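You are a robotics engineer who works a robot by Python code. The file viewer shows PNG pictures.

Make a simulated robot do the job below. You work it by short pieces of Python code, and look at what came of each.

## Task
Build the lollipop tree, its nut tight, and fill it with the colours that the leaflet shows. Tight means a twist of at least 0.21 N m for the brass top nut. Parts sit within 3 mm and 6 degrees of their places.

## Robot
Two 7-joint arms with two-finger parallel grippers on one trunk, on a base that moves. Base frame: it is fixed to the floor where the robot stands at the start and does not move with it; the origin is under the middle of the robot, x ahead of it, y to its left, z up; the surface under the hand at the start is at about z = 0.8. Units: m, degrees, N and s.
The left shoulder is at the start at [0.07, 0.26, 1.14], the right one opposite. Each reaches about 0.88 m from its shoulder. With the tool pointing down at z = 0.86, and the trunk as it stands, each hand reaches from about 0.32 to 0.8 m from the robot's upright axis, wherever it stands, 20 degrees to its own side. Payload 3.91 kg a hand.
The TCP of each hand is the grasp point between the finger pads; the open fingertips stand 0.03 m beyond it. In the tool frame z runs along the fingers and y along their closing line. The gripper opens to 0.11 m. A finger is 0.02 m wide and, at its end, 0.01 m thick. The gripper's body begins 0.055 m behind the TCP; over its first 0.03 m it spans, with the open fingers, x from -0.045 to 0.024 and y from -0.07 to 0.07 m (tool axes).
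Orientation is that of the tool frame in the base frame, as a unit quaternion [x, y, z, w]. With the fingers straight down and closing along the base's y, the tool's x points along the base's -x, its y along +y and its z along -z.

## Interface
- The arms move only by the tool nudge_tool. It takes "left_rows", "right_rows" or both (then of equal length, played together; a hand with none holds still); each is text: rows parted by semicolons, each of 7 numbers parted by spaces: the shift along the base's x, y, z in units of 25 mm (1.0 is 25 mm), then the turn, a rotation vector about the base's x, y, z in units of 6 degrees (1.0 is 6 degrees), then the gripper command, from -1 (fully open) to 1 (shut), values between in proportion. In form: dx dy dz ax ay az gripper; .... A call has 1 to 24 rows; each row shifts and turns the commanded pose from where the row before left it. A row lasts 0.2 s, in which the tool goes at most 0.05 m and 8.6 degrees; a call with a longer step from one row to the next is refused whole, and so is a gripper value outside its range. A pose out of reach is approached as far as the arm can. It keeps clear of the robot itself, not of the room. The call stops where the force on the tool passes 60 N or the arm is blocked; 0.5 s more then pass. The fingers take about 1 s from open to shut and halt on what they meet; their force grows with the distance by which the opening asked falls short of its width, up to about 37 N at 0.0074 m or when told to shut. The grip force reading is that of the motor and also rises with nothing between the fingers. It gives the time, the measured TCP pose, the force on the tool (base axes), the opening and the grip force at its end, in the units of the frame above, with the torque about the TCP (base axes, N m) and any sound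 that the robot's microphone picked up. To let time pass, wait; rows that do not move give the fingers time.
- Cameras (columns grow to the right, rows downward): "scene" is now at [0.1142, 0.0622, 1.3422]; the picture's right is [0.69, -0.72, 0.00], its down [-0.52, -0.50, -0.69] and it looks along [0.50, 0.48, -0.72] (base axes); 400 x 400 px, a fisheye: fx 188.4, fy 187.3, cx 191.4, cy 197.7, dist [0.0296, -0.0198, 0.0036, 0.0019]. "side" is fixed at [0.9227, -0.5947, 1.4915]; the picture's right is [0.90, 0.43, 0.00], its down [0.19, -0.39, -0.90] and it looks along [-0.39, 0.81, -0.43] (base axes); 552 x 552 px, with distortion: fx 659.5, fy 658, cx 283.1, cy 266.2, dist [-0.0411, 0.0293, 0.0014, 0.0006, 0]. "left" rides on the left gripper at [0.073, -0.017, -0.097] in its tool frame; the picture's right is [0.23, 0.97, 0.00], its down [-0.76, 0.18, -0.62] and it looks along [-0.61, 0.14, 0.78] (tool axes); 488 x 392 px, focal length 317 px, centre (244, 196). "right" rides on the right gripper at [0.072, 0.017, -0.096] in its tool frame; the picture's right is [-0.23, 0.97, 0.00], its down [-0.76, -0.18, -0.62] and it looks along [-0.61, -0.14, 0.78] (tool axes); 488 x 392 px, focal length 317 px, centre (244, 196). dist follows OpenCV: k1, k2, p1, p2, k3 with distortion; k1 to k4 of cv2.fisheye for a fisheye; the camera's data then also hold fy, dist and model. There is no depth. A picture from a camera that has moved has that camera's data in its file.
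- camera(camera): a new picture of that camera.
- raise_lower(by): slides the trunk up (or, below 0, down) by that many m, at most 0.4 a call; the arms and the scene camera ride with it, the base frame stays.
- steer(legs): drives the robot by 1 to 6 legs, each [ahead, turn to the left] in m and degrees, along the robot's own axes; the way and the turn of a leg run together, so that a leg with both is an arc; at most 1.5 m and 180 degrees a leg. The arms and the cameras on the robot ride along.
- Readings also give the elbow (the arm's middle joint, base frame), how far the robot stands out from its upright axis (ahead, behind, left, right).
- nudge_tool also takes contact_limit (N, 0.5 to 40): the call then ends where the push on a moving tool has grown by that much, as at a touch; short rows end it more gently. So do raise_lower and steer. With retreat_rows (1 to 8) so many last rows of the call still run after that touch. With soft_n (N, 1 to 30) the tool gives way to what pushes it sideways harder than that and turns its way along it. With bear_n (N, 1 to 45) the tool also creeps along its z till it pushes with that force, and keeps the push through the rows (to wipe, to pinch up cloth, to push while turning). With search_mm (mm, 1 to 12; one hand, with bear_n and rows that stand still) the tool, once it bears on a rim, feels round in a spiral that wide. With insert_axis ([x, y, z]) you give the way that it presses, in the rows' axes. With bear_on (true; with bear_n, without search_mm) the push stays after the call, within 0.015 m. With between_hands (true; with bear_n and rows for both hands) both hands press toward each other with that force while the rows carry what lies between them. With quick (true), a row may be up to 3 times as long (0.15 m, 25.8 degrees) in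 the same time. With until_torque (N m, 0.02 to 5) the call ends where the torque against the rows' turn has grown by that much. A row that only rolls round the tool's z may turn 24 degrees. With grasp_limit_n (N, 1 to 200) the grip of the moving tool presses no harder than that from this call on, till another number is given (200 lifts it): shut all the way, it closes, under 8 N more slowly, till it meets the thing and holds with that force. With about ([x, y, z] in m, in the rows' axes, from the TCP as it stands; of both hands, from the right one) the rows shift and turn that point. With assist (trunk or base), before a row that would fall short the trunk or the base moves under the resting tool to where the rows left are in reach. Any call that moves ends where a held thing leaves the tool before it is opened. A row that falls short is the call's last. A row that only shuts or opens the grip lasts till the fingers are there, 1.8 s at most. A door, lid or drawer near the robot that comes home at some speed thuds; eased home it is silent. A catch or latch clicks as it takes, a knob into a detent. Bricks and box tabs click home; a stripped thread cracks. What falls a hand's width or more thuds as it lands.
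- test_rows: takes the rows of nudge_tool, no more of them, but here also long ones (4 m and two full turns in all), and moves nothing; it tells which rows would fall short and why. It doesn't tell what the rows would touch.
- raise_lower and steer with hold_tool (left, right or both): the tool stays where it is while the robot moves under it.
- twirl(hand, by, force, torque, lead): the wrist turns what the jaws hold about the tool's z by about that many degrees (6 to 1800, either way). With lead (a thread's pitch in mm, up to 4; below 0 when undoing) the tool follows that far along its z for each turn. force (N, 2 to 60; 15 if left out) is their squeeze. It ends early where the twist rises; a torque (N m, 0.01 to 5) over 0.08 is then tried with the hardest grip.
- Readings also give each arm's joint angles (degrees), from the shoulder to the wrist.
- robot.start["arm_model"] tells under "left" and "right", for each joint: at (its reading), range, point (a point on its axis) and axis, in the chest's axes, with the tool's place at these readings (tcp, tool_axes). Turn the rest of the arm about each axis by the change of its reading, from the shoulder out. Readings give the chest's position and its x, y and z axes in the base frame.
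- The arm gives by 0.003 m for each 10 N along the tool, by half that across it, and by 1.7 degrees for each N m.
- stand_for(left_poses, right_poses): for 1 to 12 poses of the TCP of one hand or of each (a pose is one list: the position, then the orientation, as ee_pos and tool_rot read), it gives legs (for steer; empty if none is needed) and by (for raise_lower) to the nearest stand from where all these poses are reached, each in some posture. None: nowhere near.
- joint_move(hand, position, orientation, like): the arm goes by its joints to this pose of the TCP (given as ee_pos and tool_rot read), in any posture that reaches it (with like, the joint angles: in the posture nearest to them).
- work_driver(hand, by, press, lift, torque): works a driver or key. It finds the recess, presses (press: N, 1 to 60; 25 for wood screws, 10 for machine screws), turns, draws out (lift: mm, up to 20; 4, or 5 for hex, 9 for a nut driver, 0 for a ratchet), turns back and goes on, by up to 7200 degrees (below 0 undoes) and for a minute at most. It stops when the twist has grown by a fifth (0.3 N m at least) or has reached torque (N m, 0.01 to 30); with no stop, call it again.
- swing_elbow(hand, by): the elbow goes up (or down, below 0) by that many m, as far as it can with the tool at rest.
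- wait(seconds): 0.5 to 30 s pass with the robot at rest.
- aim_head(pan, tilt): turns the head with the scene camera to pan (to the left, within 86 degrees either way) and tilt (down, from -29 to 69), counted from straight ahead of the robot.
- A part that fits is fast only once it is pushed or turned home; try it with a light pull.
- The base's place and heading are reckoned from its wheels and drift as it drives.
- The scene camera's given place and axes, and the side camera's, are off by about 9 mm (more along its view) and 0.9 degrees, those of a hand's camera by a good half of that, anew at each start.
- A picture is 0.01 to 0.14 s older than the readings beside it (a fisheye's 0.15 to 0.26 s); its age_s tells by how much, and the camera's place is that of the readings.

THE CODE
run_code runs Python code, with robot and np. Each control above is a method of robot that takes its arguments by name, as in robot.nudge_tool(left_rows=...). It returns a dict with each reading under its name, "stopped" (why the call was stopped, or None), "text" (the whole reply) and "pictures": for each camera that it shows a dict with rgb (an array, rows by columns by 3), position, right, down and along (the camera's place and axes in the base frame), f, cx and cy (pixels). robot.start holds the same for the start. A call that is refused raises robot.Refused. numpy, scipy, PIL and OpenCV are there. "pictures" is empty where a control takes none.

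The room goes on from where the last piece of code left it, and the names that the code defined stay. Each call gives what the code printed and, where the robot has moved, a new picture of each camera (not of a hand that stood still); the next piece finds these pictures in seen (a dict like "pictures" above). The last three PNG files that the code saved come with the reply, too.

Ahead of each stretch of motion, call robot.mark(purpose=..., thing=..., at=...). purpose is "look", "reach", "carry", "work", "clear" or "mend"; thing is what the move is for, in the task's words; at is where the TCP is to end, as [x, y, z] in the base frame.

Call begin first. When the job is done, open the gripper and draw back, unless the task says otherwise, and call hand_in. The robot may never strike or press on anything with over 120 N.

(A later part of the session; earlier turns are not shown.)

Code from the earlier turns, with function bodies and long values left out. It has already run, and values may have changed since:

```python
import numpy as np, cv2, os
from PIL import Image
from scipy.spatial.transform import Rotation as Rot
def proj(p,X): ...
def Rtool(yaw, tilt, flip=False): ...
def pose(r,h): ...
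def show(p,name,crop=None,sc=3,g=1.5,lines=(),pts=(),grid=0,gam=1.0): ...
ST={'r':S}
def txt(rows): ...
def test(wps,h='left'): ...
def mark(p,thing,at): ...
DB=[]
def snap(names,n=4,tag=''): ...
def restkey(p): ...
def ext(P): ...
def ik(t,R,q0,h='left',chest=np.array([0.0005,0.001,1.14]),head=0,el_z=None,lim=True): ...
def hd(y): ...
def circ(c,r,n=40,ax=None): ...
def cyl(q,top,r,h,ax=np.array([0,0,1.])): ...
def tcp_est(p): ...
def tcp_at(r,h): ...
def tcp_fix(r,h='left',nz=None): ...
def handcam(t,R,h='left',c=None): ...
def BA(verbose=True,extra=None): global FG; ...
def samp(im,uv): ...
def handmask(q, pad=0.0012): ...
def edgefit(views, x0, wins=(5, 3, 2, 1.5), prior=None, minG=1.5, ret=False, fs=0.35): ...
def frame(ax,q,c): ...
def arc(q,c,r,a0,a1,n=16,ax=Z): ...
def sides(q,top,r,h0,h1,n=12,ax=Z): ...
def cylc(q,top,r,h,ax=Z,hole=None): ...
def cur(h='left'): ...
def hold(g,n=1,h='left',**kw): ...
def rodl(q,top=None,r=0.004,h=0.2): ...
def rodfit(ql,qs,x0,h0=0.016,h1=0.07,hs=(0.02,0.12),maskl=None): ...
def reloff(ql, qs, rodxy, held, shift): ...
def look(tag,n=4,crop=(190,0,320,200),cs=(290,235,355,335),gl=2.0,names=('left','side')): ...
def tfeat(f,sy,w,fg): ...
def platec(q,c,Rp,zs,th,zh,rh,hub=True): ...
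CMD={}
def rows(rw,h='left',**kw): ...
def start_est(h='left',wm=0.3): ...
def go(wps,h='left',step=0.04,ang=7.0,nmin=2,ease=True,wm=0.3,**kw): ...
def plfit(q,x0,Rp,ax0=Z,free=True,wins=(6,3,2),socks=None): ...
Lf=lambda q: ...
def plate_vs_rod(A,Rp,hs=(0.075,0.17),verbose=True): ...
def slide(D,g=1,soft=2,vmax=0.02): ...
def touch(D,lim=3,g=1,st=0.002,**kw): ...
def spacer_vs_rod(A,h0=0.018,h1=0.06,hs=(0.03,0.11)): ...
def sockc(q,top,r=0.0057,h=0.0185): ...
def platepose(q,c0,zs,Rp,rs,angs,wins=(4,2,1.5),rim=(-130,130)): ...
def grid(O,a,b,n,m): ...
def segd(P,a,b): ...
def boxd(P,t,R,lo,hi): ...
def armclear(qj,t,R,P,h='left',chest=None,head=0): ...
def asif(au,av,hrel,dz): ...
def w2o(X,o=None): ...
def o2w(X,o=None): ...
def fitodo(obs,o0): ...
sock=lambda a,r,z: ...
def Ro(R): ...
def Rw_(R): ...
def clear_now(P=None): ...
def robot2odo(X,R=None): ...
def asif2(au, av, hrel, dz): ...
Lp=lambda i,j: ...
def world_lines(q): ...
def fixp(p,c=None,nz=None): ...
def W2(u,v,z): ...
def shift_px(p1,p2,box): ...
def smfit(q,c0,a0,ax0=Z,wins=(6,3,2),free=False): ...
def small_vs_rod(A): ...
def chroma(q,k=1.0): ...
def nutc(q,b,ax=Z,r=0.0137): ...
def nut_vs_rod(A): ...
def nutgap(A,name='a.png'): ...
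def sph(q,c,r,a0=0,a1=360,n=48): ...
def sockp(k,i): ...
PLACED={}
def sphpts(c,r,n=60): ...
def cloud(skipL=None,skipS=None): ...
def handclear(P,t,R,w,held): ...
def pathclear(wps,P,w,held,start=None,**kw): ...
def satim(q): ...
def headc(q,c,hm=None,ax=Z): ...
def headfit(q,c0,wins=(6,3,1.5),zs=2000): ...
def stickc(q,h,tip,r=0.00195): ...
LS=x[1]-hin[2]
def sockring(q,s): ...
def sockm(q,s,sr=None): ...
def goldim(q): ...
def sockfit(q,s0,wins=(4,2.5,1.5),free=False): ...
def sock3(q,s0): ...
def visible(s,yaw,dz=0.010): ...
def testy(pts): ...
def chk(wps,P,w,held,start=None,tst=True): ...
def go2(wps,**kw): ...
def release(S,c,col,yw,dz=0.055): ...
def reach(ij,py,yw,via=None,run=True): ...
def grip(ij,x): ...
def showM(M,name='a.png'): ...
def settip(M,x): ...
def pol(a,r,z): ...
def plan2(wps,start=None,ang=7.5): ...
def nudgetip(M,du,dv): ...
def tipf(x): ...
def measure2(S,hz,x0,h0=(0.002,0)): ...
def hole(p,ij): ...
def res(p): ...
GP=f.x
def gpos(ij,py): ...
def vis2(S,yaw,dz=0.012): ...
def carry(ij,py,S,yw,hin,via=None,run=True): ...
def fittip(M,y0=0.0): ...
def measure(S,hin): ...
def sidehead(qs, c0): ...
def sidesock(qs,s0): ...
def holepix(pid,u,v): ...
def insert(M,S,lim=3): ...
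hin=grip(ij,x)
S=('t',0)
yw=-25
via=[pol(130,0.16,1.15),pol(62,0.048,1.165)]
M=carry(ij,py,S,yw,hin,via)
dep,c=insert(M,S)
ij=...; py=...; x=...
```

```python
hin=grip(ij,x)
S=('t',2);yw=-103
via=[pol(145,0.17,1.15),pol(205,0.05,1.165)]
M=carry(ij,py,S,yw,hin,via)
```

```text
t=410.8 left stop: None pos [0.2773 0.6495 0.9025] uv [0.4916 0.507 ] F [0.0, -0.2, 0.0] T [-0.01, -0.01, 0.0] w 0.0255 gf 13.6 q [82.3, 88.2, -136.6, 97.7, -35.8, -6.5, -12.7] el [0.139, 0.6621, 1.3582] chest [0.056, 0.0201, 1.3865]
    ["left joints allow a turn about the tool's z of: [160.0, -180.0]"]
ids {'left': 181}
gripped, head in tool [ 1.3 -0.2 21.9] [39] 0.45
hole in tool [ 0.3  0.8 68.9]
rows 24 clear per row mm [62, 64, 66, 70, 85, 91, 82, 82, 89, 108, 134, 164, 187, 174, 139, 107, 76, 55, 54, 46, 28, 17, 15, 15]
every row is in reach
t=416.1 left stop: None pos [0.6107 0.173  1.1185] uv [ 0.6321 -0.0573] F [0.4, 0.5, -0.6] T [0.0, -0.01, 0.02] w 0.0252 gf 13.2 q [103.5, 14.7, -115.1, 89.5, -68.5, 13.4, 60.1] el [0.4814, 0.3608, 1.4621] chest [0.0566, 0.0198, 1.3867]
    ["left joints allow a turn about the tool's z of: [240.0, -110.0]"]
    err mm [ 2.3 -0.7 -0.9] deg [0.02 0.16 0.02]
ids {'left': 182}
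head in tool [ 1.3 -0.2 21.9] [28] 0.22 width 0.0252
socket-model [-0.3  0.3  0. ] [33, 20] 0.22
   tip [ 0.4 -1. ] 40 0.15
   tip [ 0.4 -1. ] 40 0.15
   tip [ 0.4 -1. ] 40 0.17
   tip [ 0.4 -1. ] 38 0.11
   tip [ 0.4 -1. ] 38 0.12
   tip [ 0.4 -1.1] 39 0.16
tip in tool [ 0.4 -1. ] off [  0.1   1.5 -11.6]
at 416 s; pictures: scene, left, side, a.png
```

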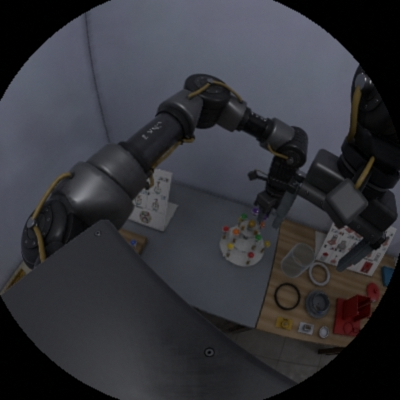

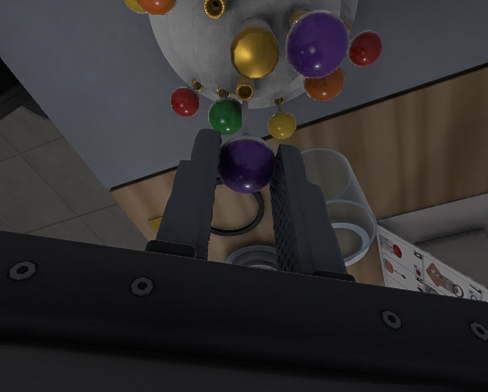

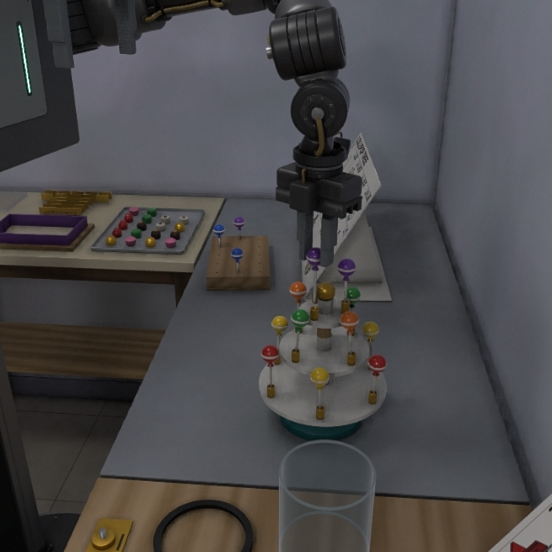

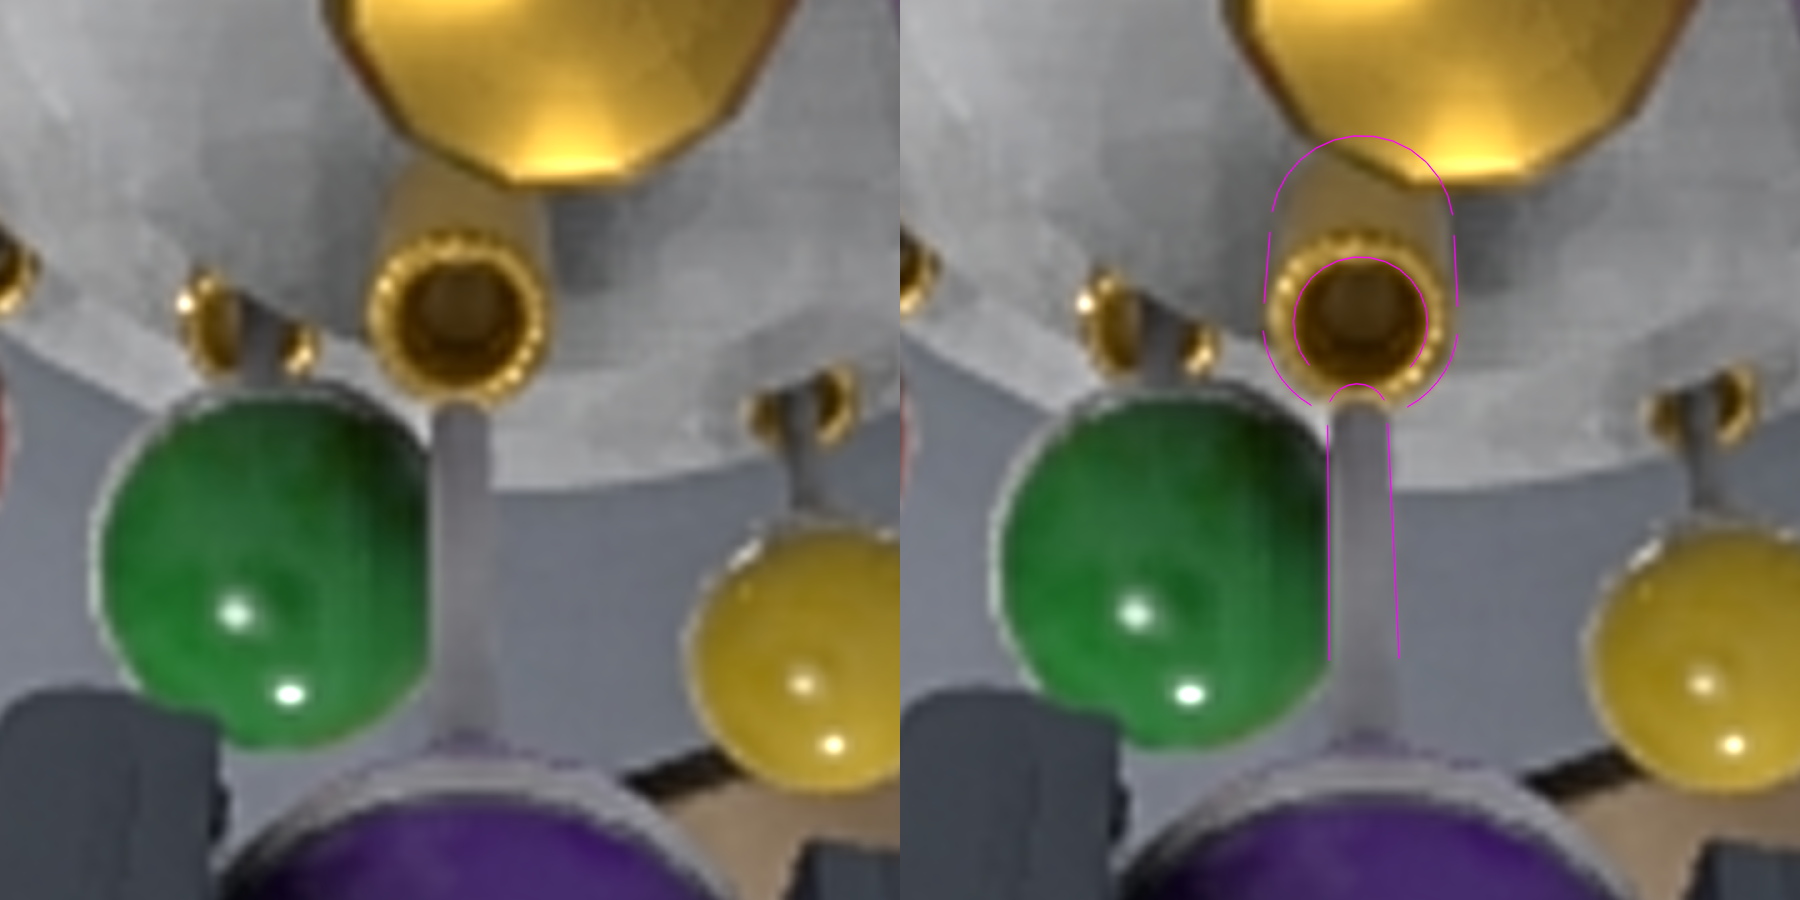

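```python
nudgetip(M,0.2,1.5)
dep,c=insert(M,S)
if 0.0150<dep<0.0205:
    release(S,c,'purple',yw)
    ij=(4,1);py=-107.6
    x,h,inf=reach(ij,py,yw,via=[pol(160,0.06,1.148)])
    t,R=cur();print('hole in tool',(R.T@(hole(GP,ij)-t)*1000).round(1))
```

```text
tip in tool [-0.6 -0.7] off [  0.    2.5 -11.6]
err [ 2.1 -1.1]
t=418.8 left stop: stopped in row 11 (left hand): the force on the tool changed by as much as was asked; the commanded pose now lies on the row's line, as far along as the tool got pos [0.6111 0.1767 1.0897] uv [ 0.6338 -0.054 ] F [-0.8, 0.5, 1.4] T [-0.02, 0.06, 0.02] w 0.0252 gf 14.1 q [101.1, 14.4, -117.3, 88.7, -65.8, 11.5, 59.8] el [0.4892, 0.3589, 1.4438] chest [0.0568, 0.02, 1.3862]
    ["left joints allow a turn about the tool's z of: [240.0, -110.0]", "stopped in row 11 (left hand): the force on the tool changed by as much as was asked; the commanded pose now lies on the row's line, as far along as the tool got"]
depth mm 18.1 tip-socket [0.5 1.5] None
ids {'left': 183}
head in tool [ 0.4 -0.8 21.9] head-socket [ 0.9  2.5 55.6]
t=420.4 left stop: None pos [0.6114 0.1771 1.1455] uv [ 0.6343 -0.0538] F [-1.2, 0.4, -0.3] T [0.0, 0.0, 0.0] w 0.0353 gf 0.1 q [106.3, 15.3, -114.5, 90.5, -69.8, 15.7, 60.2] el [0.4772, 0.3633, 1.4786] chest [0.0563, 0.02, 1.3863]
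    ["left joints allow a turn about the tool's z of: [240.0, -110.0]"]
ids {'left': 184, 'side': 185}
head-socket after release [ 5.4  3.4 55.6] [45] 0.5
rows 22 clear per row mm [35, 36, 46, 70, 100, 113, 137, 170, 196, 172, 149, 133, 123, 116, 91, 75, 64, 55, 50, 45, 44, 44]
every row is in reach
t=425.2 left stop: None pos [0.1925 0.7096 0.9017] uv [0.434  0.5935] F [-0.2, -0.3, -0.3] T [-0.02, 0.0, -0.02] w 0.0353 gf 0.1 q [76.5, 97.1, -136.1, 91.1, -30.8, 0.6, -25.4] el [0.0785, 0.6609, 1.3677] chest [0.0555, 0.0207, 1.3851]
    ["left joints allow a turn about the tool's z of: [150.0, -200.0]"]
    err mm [-0.1 -0.5  0.2] deg [ 0.12  0.23 -0.13]
ids {'left': 186}
purple [0.1907 0.7109 0.881 ] [43] 0.25 in tool [ 0.4 -0.8 21.2] rgb [[39. 27. 59.]]
hole in tool [ 0.2  1.5 68.2]
at 425 s; pictures: scene, left, side, c.png, b.png, a.png
```

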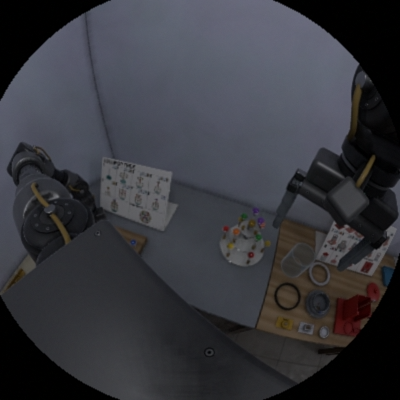

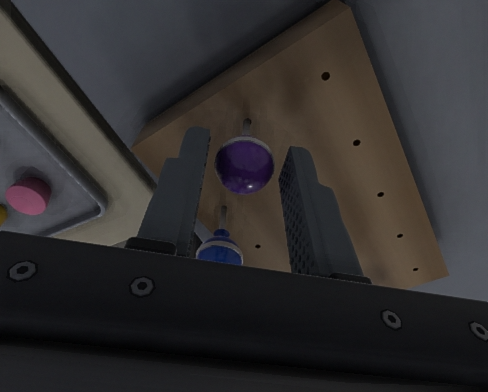

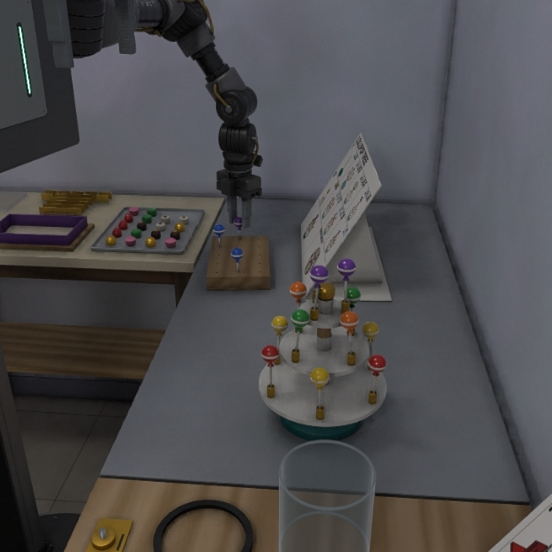

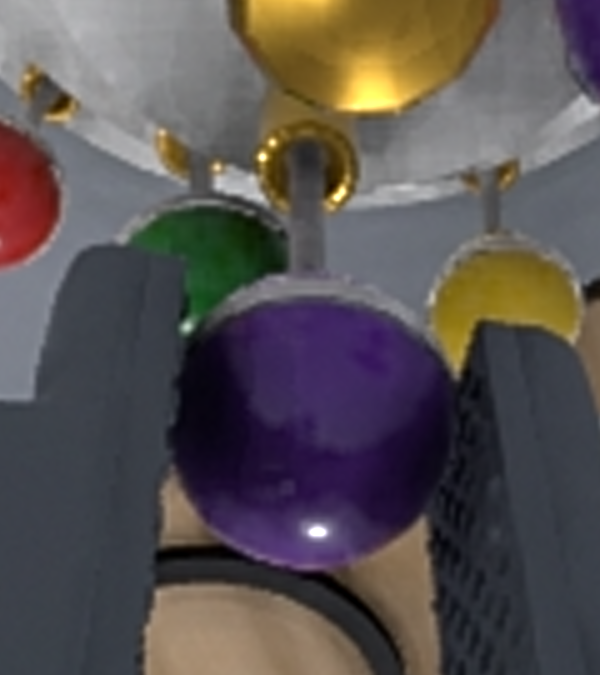

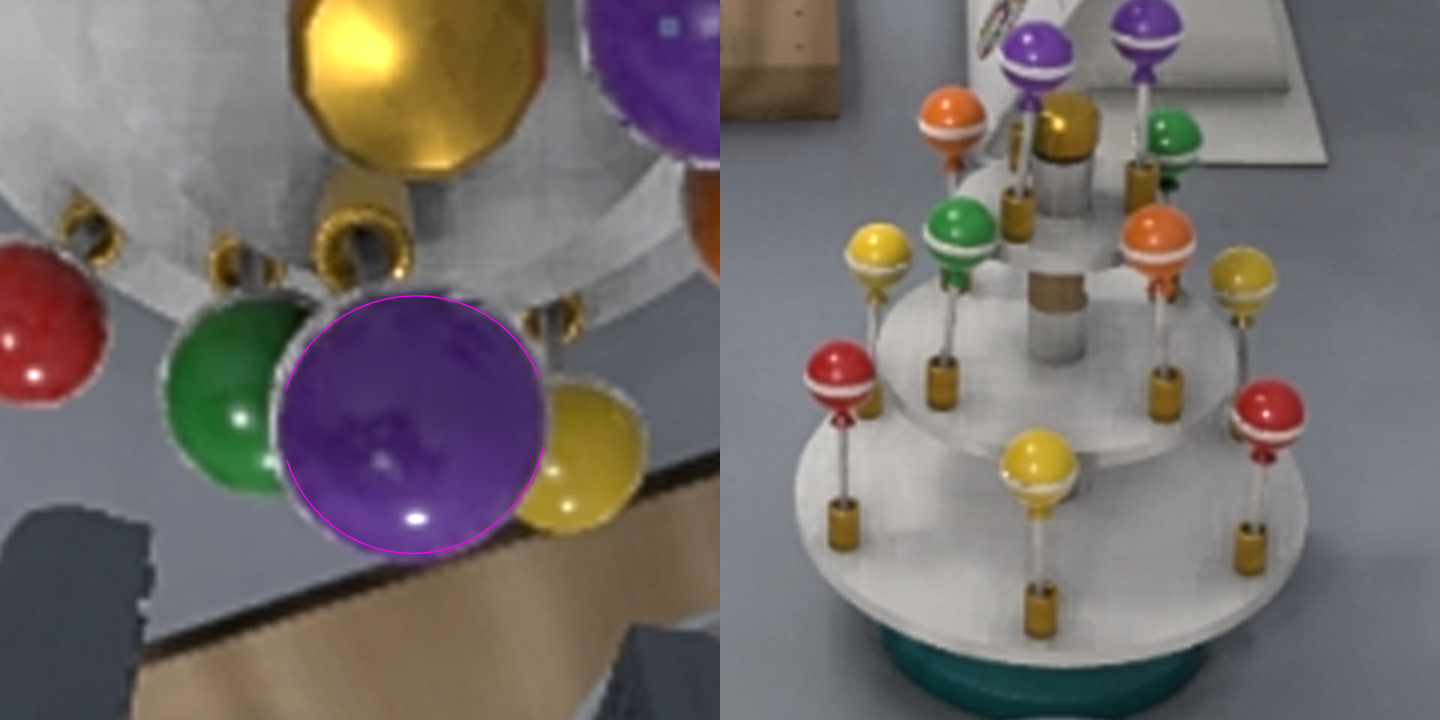

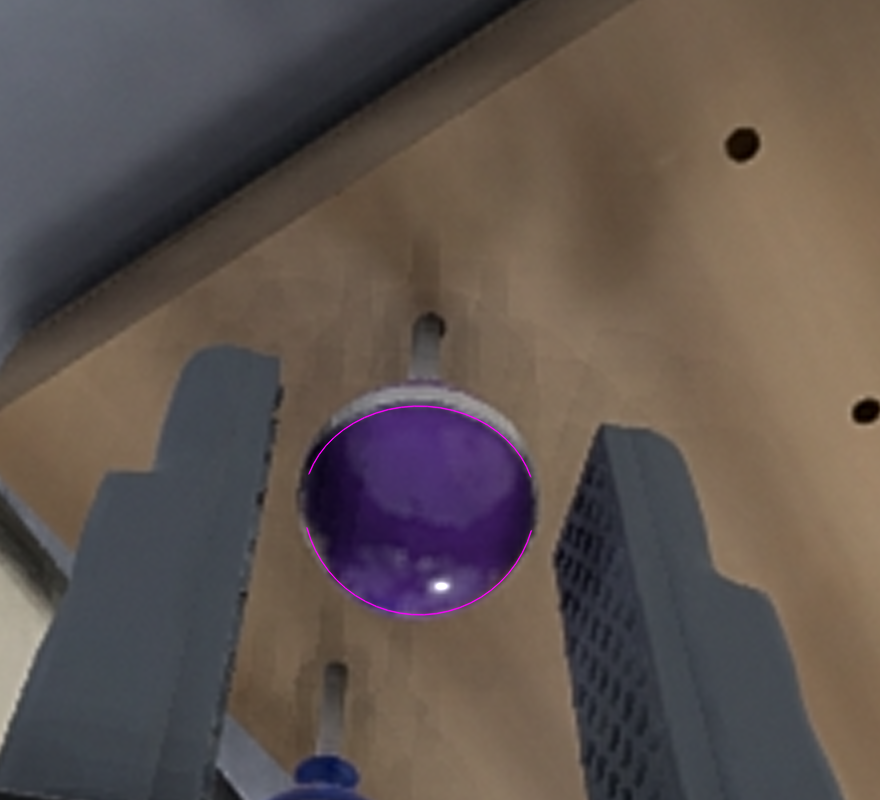

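```python
PLACED[('t',2)]=sockp('t',2)+[0.0054,0.0034,0.056]
hin=grip(ij,x)
S=('t',1);yw=-43
M=carry(ij,py,S,yw,hin,[pol(132,0.085,1.165)])
print('finger clearance when seated',handclear(cloud(None,S),cur()[0]-[0,0,0.03],cur()[1],0.036,False))
```

```text
t=426.2 left stop: None pos [0.1915 0.7099 0.9012] uv [0.4332 0.5941] F [-0.9, -0.4, 0.9] T [-0.02, 0.01, 0.01] w 0.0258 gf 13.6 q [76.5, 97.0, -136.0, 90.9, -30.8, 0.8, -25.5] el [0.0785, 0.6609, 1.3677] chest [0.0557, 0.0206, 1.3851]
    ["left joints allow a turn about the tool's z of: [150.0, -200.0]"]
ids {'left': 187}
gripped, head in tool [ 1.1 -0.2 21.3] [38] 0.45
hole in tool [ 0.3  1.2 68.3]
rows 23 clear per row mm [39, 40, 44, 50, 51, 60, 69, 95, 100, 102, 117, 144, 176, 184, 161, 125, 95, 71, 57, 38, 17, 13, 13]
left hand would fall short: row 19, 20, 21, 22 (row 19: joint 1, 2 at its end (1 is at the shoulder); short by 0.026 m and 3.0 degrees; another posture of the arm reaches the last pose; with assist the robot looks for a place from which the rows are in reach)
t=432.6 left stop: None pos [0.5451 0.2834 1.1646] uv [0.6105 0.0692] F [0.2, 0.2, 0.9] T [0.02, -0.04, -0.02] w 0.0254 gf 13.1 q [-66.6, 146.7, 61.7, 111.9, -69.0, 12.3, 113.1] el [0.424, 0.4749, 1.5055] chest [0.0569, 0.0213, 1.3859]
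    ['left hand out of reach, approached as far as the arm can: row 19 (row 19: joint 1, 2 at its end (1 is at the shoulder); short by 0.027 m and 3.0 degrees)', "left joints allow a turn about the tool's z of: [280.0, -60.0]"]
    err mm [-46.4  62.   45.8] deg [ 0.02 -0.26 -8.44]
ids {'left': 188}
head in tool [ 0.7 -0.3 21.3] [32] 0.19 width 0.0254
socket-model [-1.3 -1.3  0. ] [8, 8] 0.22
   tip [-0.9  0.8] 40 0.14
   tip [-0.9  0.8] 38 0.15
   tip [-0.9  0.8] 37 0.15
   tip [-0.9  0.8] 37 0.15
   tip [-0.9  0.8] 37 0.16
   tip [-0.9  0.8] 37 0.16
tip in tool [-0.9  0.8] off [ 44.7 -60.8 -58. ]
finger clearance when seated 0.09455363309578721
at 433 s; pictures: scene, left, side, a.png
```

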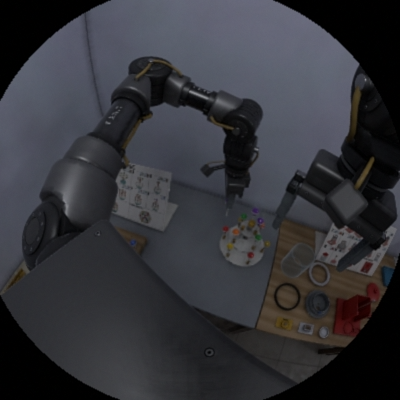

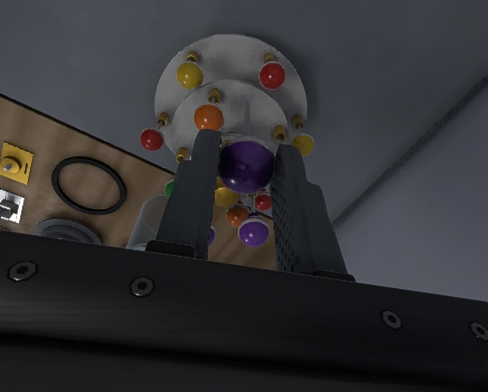

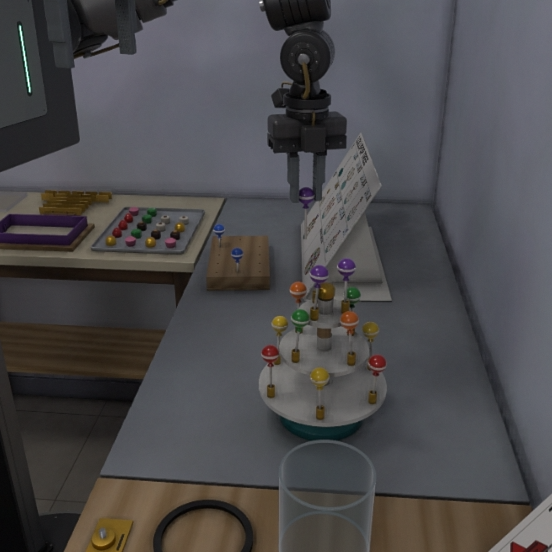

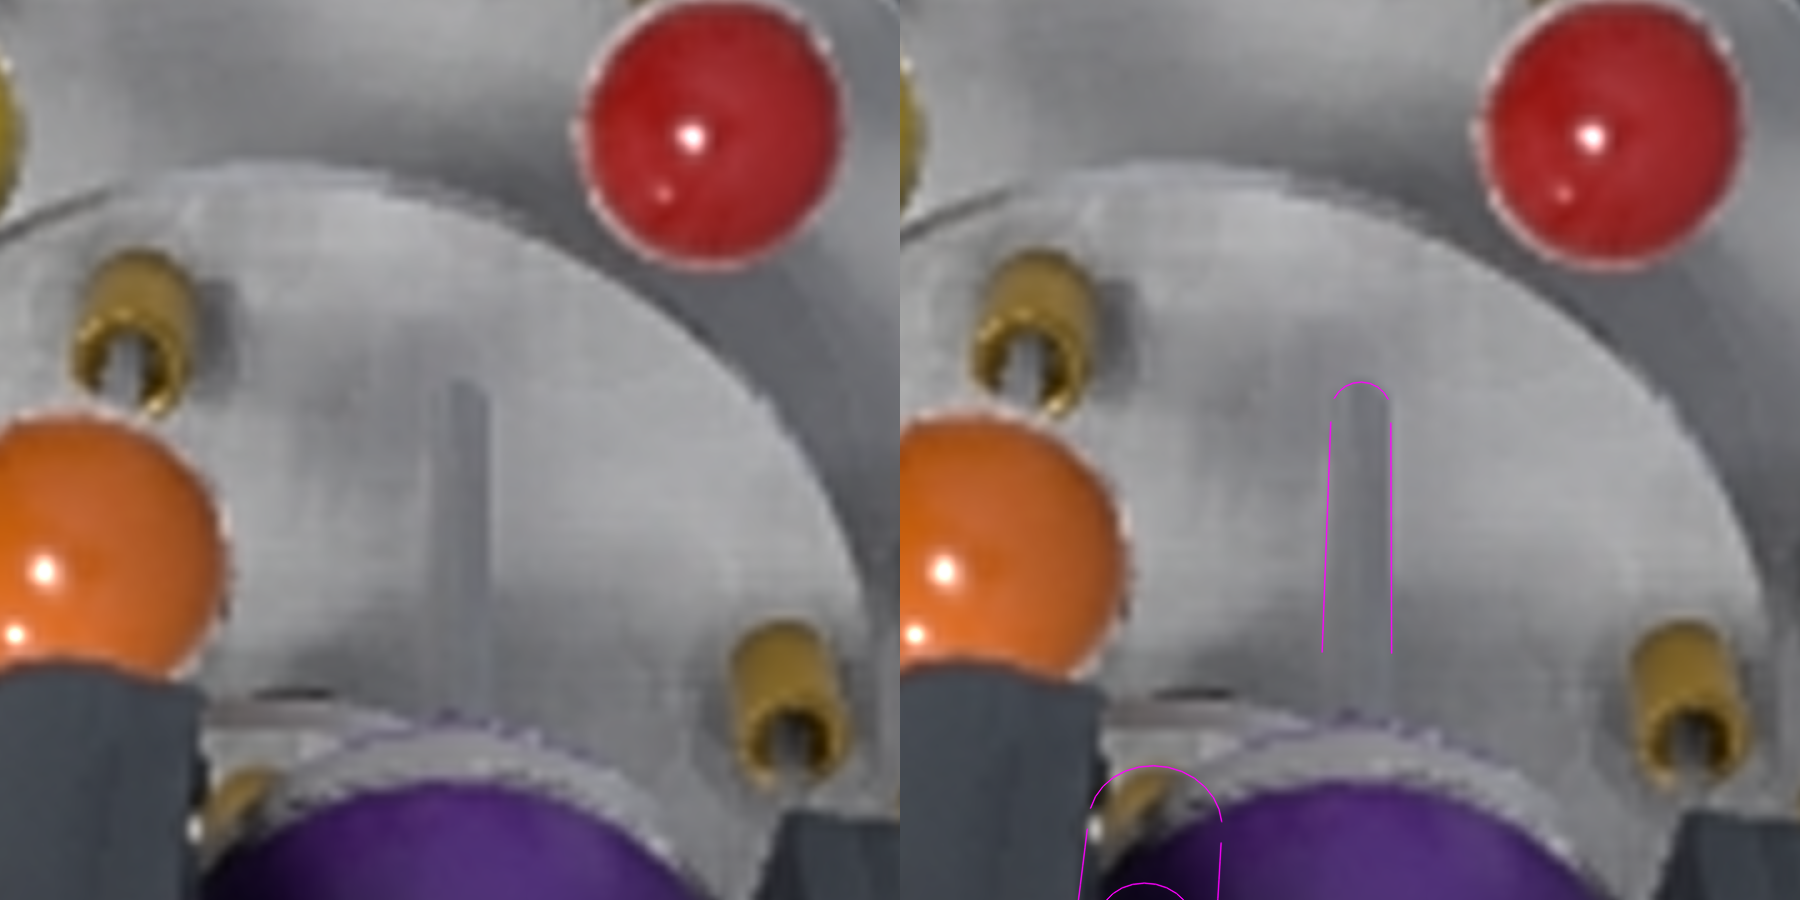

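```python
print(ST['r']['text'])
am=robot.start['arm_model']['left'];print(am if len(str(am))<2500 else str(am)[:2500])
t,R=cur();CMD['left']=[t,R]
TINl=np.r_[M['x'],M['h'][2]+LS];sp=sockp(*S)+[-0.0002,-0.0006,0]
for yw_ in(-43,-51):
    Ry=Rtool(yw_,0);hov=sp+[0,0,0.0115]-Ry@TINl
    print(yw_,hov);test([(hov+[0,0,0.02],Ry),(hov,Ry),(hov-[0,0,0.032],Ry)])
```

```text
clock: 432.6
left_ee_pos: [0.5451, 0.2834, 1.1646]
left_tool_rot: [0.434, 0.901, 0.001, 0.002]
left_contact_force: [0.2, 0.2, 0.9]
left_ft_torque: [0.02, -0.04, -0.02]
left_grip_width: 0.0254
left_finger_force: 13.1
left_joint angles: [-66.6, 146.7, 61.7, 111.9, -69.0, 12.3, 113.1]
left_elbow: [0.424, 0.4749, 1.5055]
left hand out of reach, approached as far as the arm can: row 19 (row 19: joint 1, 2 at its end (1 is at the shoulder); short by 0.027 m and 3.0 degrees)
right_ee_pos: [0.3724, 0.0406, 1.3988]
right_tool_rot: [-0.012, 1.0, 0.0, 0.0]
right_contact_force: [0.5, 0.2, -0.5]
right_ft_torque: [-0.01, -0.04, 0.0]
right_grip_width: 0.1101
right_finger_force: 0.0
right_joint angles: [130.9, 0.6, -75.6, 112.4, -84.6, 42.8, -150.8]
right_elbow: [0.4104, -0.2038, 1.6407]
left joints allow a turn about the tool's z of: [280.0, -60.0]
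trunk travel left (down, up): [-0.896, 0.044]
robot x, y, heading: [0.0586, 0.0209, 1.8]
stands out: [0.555, 0.284, 0.523, 0.323]
chest position: [0.0569, 0.0213, 1.3859]
chest axes: [[0.9997, 0.0243, 0.0004], [-0.0243, 0.9997, -0.0005], [-0.0004, 0.0004, 1.0]]
head pan, tilt: [44.0, 46.4]
{'at': [-6.46, 127.63, 10.29, 114.63, -74.1, 34.36, 125.29], 'range': [[-66.0, 170.0], [-23.0, 147.0], [-147.0, 147.0], [2.0, 144.0], [-84.0, 84.0], [-115.0, 115.0], [-172.0, 172.0]], 'point': [[0.0699, 0.1875, 0.0001], [0.0699, 0.2599, 0.0001], [0.0777, 0.3498, 0.069], [0.1266, 0.5561, 0.2307], [0.3444, 0.4774, 0.1958], [0.3697, 0.5131, 0.1318], [0.3697, 0.5131, 0.0768]], 'axis': [[0.0, -1.0, -0.0002], [0.9937, 0.0, -0.1124], [-0.0686, -0.7919, -0.6068], [0.0899, 0.6009, -0.7943], [-0.4765, -0.6743, -0.5641], [-0.8165, 0.5774, -0.0005], [-0.0002, 0.0006, 1.0]], 'slides': [False, False, False, False, False, False, False], 'tcp': [0.3697, 0.513, -0.0582], 'tool_axes': [[-1.0, -0.0004, -0.0002], [-0.0004, 1.0, -0.0006], [0.0002, -0.0006, -1.0]]}
-43 [0.5914 0.223  1.1188]
left hand would fall short: row 1, 2, 3 (row 1: joint 1, 2 at its end (1 is at the shoulder); short by 0.079 m and 8.0 degrees; another posture of the arm reaches the last pose; with assist the robot looks for a place from which the rows are in reach)
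-51 [0.5914 0.2232 1.1188]
left hand would fall short: row 1, 2, 3 (row 1: joint 1, 2 at its end (1 is at the shoulder); short by 0.079 m and 0.0 degrees; another posture of the arm reaches the last pose; with assist the robot looks for a place from which the rows are in reach)
at 433 s; pictures: scene, side
```

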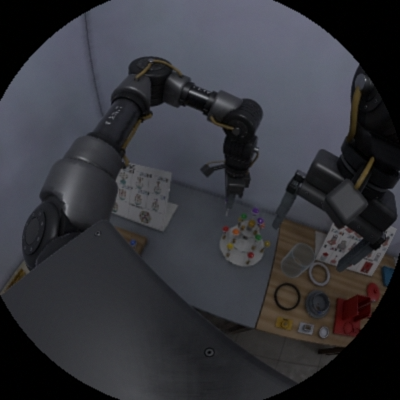

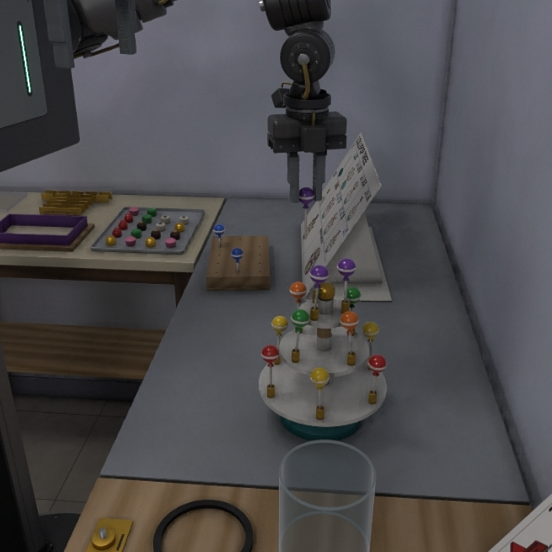

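```python
AM=robot.start['arm_model']['left']
def fk_(qd):
    Rm=np.eye(3);p=np.zeros(3);pts=[]
    for a,pt,ax,qq in zip(AM['at'],AM['point'],AM['axis'],qd):
        pts.append(Rm@np.array(pt)+p)
        ax=np.array(ax)/np.linalg.norm(ax);Rj=Rot.from_rotvec(ax*np.radians(qq-a)).as_matrix();pt=np.array(pt)
        p=p+Rm@(pt-Rj@pt);Rm=Rm@Rj
    return Rm@np.array(AM['tcp'])+p,Rm@np.array(AM['tool_axes']).T,np.array(pts)
r_=ST['r'];cpos=np.array(r_['chest position']);cax=np.array(r_['chest axes']).T;q0=np.array(r_['left_joint angles'])
p_,R_,pts=fk_(q0);print(cpos+cax@p_,cur()[0],Rot.from_matrix((cax@R_)@cur()[1].T).magnitude())
rng=np.array(AM['range'])
from scipy.optimize import minimize
def best_margin(pt,Rt,dz,qs_):
    def eq(z):
        p,R,_=fk_(z[:7]);return np.r_[(cpos+[0,0,dz]+cax@p-pt)*100,Rot.from_matrix(cax@R@Rt.T).as_rotvec()*20]
    o=minimize(lambda z:-z[7],np.r_[qs_,0],constraints=[dict(type='eq',fun=eq),dict(type='ineq',fun=lambda z:np.r_[z[:7]-rng[:,0]-z[7],rng[:,1]-z[:7]-z[7]])],method='SLSQP',options=dict(maxiter=200))
    return o.x[7],o.x[:7].round(0),np.abs(eq(o.x)).max().round(3),(cpos+[0,0,dz]+cax@fk_(o.x[:7])[2][3]).round(3)
Ry=Rtool(-45,0);hov=sp+[0,0,0.0115]-Ry@TINl
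for dz in(0,-0.05,-0.1,-0.15,-0.2):
    print(dz)
    for nm,pt in(('now',t),('hov',hov),('in',hov-[0,0,0.031]),('up',hov+[0,0,0.04])):
        print('   ',nm,best_margin(pt,Ry,dz,q0))
```

```text
[0.5467 0.2835 1.1642] [0.5452 0.2834 1.1652] 0.0027045908600753818
0
    now (np.float64(0.09097565160623823), array([-66., 147.,  61., 112., -68.,  13., 120.]), np.float64(0.0), array([0.425, 0.474, 1.508]))
    hov (np.float64(-10.148488322292831), array([-76., 157.,  65.,  98., -69.,  10., 117.]), np.float64(0.0), array([0.47 , 0.412, 1.46 ]))
    in (np.float64(-11.470009060136192), array([-77., 158.,  61.,  97., -64.,   9., 118.]), np.float64(0.0), array([0.474, 0.405, 1.45 ]))
    up (np.float64(-8.903604224347268), array([-75., 156.,  72.,  98., -77.,  12., 116.]), np.float64(0.0), array([0.465, 0.419, 1.47 ]))
-0.05
    now (np.float64(1.6484459106394462), array([-64., 145.,  70., 111., -77.,  18., 119.]), np.float64(0.0), array([0.416, 0.481, 1.468]))
    hov (np.float64(-8.684519485736246), array([-75., 156.,  74.,  98., -79.,  13., 116.]), np.float64(0.0), array([0.464, 0.42 , 1.422]))
    in (np.float64(-9.487523372230129), array([-75., 156.,  69.,  98., -73.,  11., 117.]), np.float64(0.0), array([0.467, 0.416, 1.415]))
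    up (np.float64(-8.24836251633146), array([-74., 155.,  82.,  96., -87.,  14., 114.]), np.float64(0.0), array([0.461, 0.422, 1.429]))
-0.1
    now (np.float64(1.4418446145769022), array([-60., 146.,  73., 110., -83.,  23., 117.]), np.float64(0.0), array([0.405, 0.479, 1.442]))
    hov (np.float64(-8.266300094958407), array([-74., 155.,  84.,  96., -89.,  14., 114.]), np.float64(0.0), array([0.461, 0.422, 1.38 ]))
    in (np.float64(-8.38377889725258), array([-74., 155.,  78.,  97., -82.,  13., 115.]), np.float64(0.0), array([0.462, 0.421, 1.376]))
    up (np.float64(-8.876020387783015), array([-71., 156.,  86.,  94., -93.,  18., 112.]), np.float64(0.0), array([0.456, 0.418, 1.402]))
-0.15
    now (np.float64(-0.10504339316658595), array([-53., 147.,  72., 106., -84.,  30., 114.]), np.float64(0.0), array([0.389, 0.47 , 1.428]))
    hov (np.float64(-9.103182812773335), array([-69., 156.,  86.,  93., -93.,  19., 112.]), np.float64(0.0), array([0.454, 0.416, 1.36 ]))
    in (np.float64(-8.474857055501488), array([-74., 155.,  87.,  95., -92.,  15., 113.]), np.float64(0.0), array([0.46 , 0.42 , 1.335]))
    up (np.float64(-10.277332269099634), array([-64., 157.,  84.,  91., -94.,  24., 109.]), np.float64(0.0), array([0.443, 0.409, 1.391]))
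-0.2
    now (np.float64(-2.4330025045068333), array([-47., 149.,  69., 102., -86.,  36., 109.]), np.float64(0.0), array([0.372, 0.457, 1.411]))
    hov (np.float64(-10.64556718405483), array([-63., 158.,  83.,  90., -95.,  25., 108.]), np.float64(0.0), array([0.44 , 0.406, 1.349]))
    in (np.float64(-9.604967505627757), array([-67., 157.,  85.,  92., -94.,  21., 111.]), np.float64(0.0), array([0.449, 0.413, 1.325]))
    up (np.float64(-12.482124666743571), array([-58., 159.,  81.,  85., -96.,  30., 104.]), np.float64(0.0), array([0.428, 0.394, 1.378]))
at 433 s; pictures: none, as the robot has not moved
```

```python
B0=np.array([0.0586,0.0209,0]);H0=1.8
def bm(pt,Rt,ahead,turn,dz,qs_):
    Rz=Rot.from_euler('z',turn,degrees=True).as_matrix();sh=ahead*np.sinc(turn/360)*hd(H0+turn/2)
    cp_=B0+sh+Rz@(cpos-B0)+[0,0,dz];ca=Rz@cax
    def eq(z):
        p,R,_=fk_(z[:7]);return np.r_[(cp_+ca@p-pt)*100,Rot.from_matrix(ca@R@Rt.T).as_rotvec()*20]
    o=minimize(lambda z:-z[7],np.r_[qs_,0],constraints=[dict(type='eq',fun=eq),dict(type='ineq',fun=lambda z:np.r_[z[:7]-rng[:,0]-z[7],rng[:,1]-z[:7]-z[7]])],method='SLSQP',options=dict(maxiter=200))
    return round(float(o.x[7]),1)
for ahead,turn in[(0,-10),(0,-15),(0,-20),(0,-25),(0.03,0),(0.06,0),(0.09,0),(0.03,-10),(0.03,-15),(0.05,-10),(-0.03,-20)]:
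    print(ahead,turn,[bm(p,Ry,ahead,turn,0,q0) for p in(t,hov,hov-[0,0,0.031],hov+[0,0,0.04])])
print(W2(0,0,0),W2(1,0,0))
ims=[show(DB[i],None,(0,0,244,196),3,2.6,gam=0.8) for i in(174,149,135,162)]
Image.fromarray(np.vstack([np.hstack(ims[:2]),np.hstack(ims[2:])])).save('a.png')
s=snap(['side','scene'],6,'base');show(s['side'],'b.png',(0,150,250,552),3,3,gam=0.8)
print([(d['id'],d['name'],d['tag'],d['r']['robot x, y, heading']) for d in DB if d['name']=='scene'])
```

```text
0 -10 [10.9, 0.2, -1.8, 2.3]
0 -15 [16.3, 5.2, 2.8, 7.7]
0 -20 [12.1, 10.3, 7.5, 13.4]
0 -25 [8.6, 16.0, 12.6, 17.8]
0.03 0 [1.6, -8.7, -10.1, -7.3]
0.06 0 [2.8, -7.6, -9.2, -6.0]
0.09 0 [3.6, -6.9, -8.6, -5.1]
0.03 -10 [12.5, 1.4, -0.7, 3.7]
0.03 -15 [9.9, 6.4, 3.8, 9.2]
0.05 -10 [9.9, 2.1, -0.2, 4.5]
-0.03 -20 [18.6, 8.7, 6.1, 11.6]
[ 0.0032 -0.      0.    ] [0.9429 0.342  0.    ]
ids {'side': 189, 'scene': 190}
[(0, 'scene', 'start', [-0.0011, 0.002, 0.0]), (6, 'scene', 'leaflet', [-0.0011, 0.002, 0.0]), (9, 'scene', 'pre sp3', [-0.0011, 0.002, 0.0]), (14, 'scene', 'hover sp3', [-0.0011, 0.002, 0.0]), (25, 'scene', 'hover big', [-0.0011, 0.002, 0.0]), (50, 'scene', 'before drive', [-0.0011, 0.002, 0.0]), (53, 'scene', 'stand B', [0.1112, 0.2635, -2.1]), (61, 'scene', 'stand A2', [0.0586, 0.021, 1.7]), (89, 'scene', 'nut twirl 1', [0.0586, 0.021, 1.8]), (92, 'scene', 'nut twirl 2', [0.0586, 0.021, 1.8]), (95, 'scene', 'tree built', [0.0586, 0.021, 1.8]), (190, 'scene', 'base', [0.0586, 0.0209, 1.8])]
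at 433 s; pictures: a.png, b.png
```

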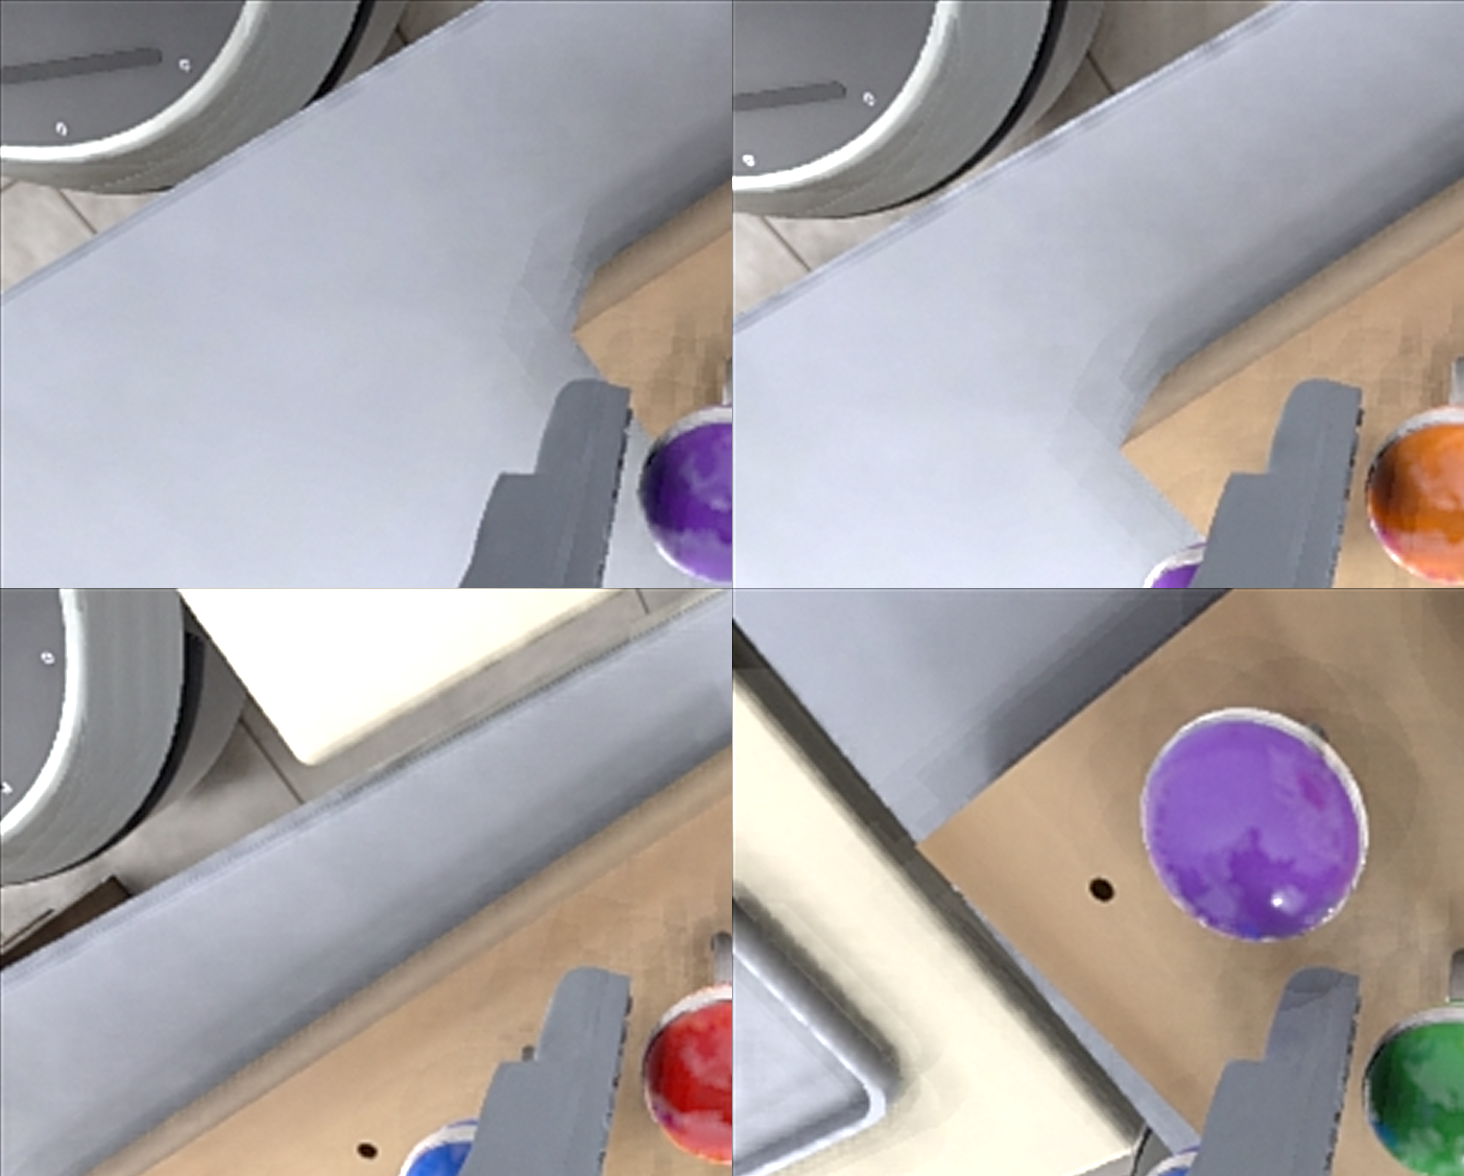

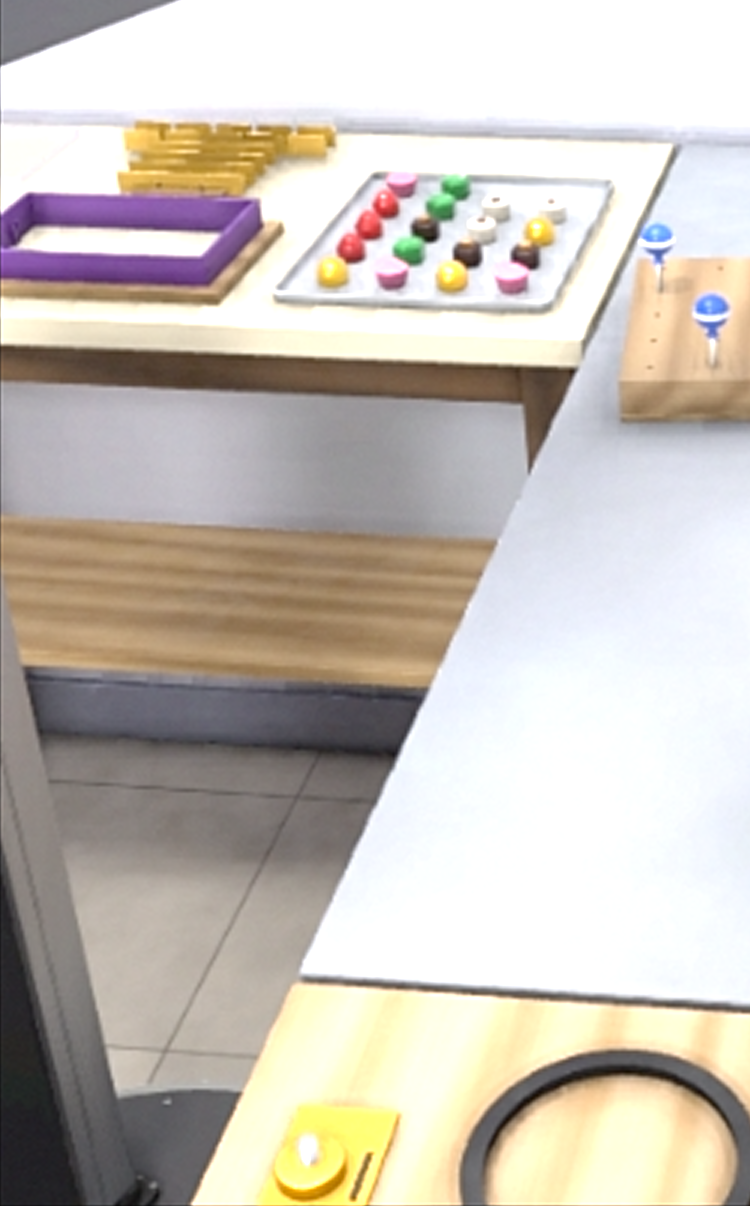

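```python
q_before=M['q']
mark('mend','purple lollipop',hov)
r=robot.steer(legs=[[0,-23]],hold_tool='left');ST['r']=r;CMD['left']=list(pose(r,'left'));print(r['text'])
s=snap(['left','side'],6,'after turn');q=fixp(s['left'])
for qq,nm in((q_before,'before'),(q,'after')):
    o=[]
    for S_ in(('m',1),('m',0),('b',3),('b',2),('b',4)):
        s2,_,inf=sockfit(qq,sockp(*S_),wins=(6,4,2.5,1.5));o.append((S_,((s2-sockp(*S_))[:2]*1000).round(1).tolist(),inf['n'],round(inf['mad'],2)))
    print(nm,o)
show(q,'a.png',(120,20,380,260),4,1.6,lines=[l for S_ in(('m',1),('m',0),('b',3),('b',2),('b',4),('t',1)) for l in sockm(q,sockp(*S_))])
```

```text
clock: 437.0
left_ee_pos: [0.5458, 0.2867, 1.1648]
left_tool_rot: [0.434, 0.901, 0.0, 0.003]
left_contact_force: [0.1, 0.3, -1.0]
left_ft_torque: [-0.01, -0.02, 0.0]
left_grip_width: 0.0254
left_finger_force: 13.3
left_joint angles: [-53.8, 110.8, 54.3, 134.2, -80.4, 7.4, 121.6]
left_elbow: [0.4706, 0.5071, 1.4694]
right_ee_pos: [0.3566, -0.084, 1.3999]
right_tool_rot: [0.187, 0.982, 0.0, 0.0]
right_contact_force: [0.2, 0.8, -0.3]
right_ft_torque: [0.0, 0.03, 0.02]
right_grip_width: 0.1101
right_finger_force: 0.1
right_joint angles: [131.6, 0.8, -76.5, 112.4, -83.4, 43.2, -150.4]
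right_elbow: [0.2943, -0.3267, 1.6436]
trunk travel left (down, up): [-0.897, 0.043]
robot x, y, heading: [0.0571, 0.0198, -21.2]
stands out: [0.432, 0.284, 0.681, 0.323]
chest position: [0.0564, 0.0205, 1.3866]
chest axes: [[0.9315, -0.3638, -0.0003], [0.3638, 0.9315, -0.0003], [0.0004, 0.0001, 1.0]]
head pan, tilt: [44.0, 46.4]
ids {'left': 191, 'side': 192}
before [(('m', 1), [-0.1, -0.7], [39, 20], 0.25), (('m', 0), [0.1, -0.7], [33, 17], 0.16), (('b', 3), [-0.1, -2.3], [34, 19], 0.18), (('b', 2), [0.6, -1.9], [26, 11], 0.28), (('b', 4), [-0.2, -2.1], [40, 20], 0.1)]
after [(('m', 1), [-0.2, 2.1], [39, 20], 0.19), (('m', 0), [-0.2, 2.3], [34, 19], 0.14), (('b', 3), [-0.3, 0.3], [32, 19], 0.26), (('b', 2), [-0.0, 1.0], [28, 8], 0.16), (('b', 4), [-0.0, 0.6], [40, 20], 0.16)]
at 437 s; pictures: scene, right, side, a.png
```

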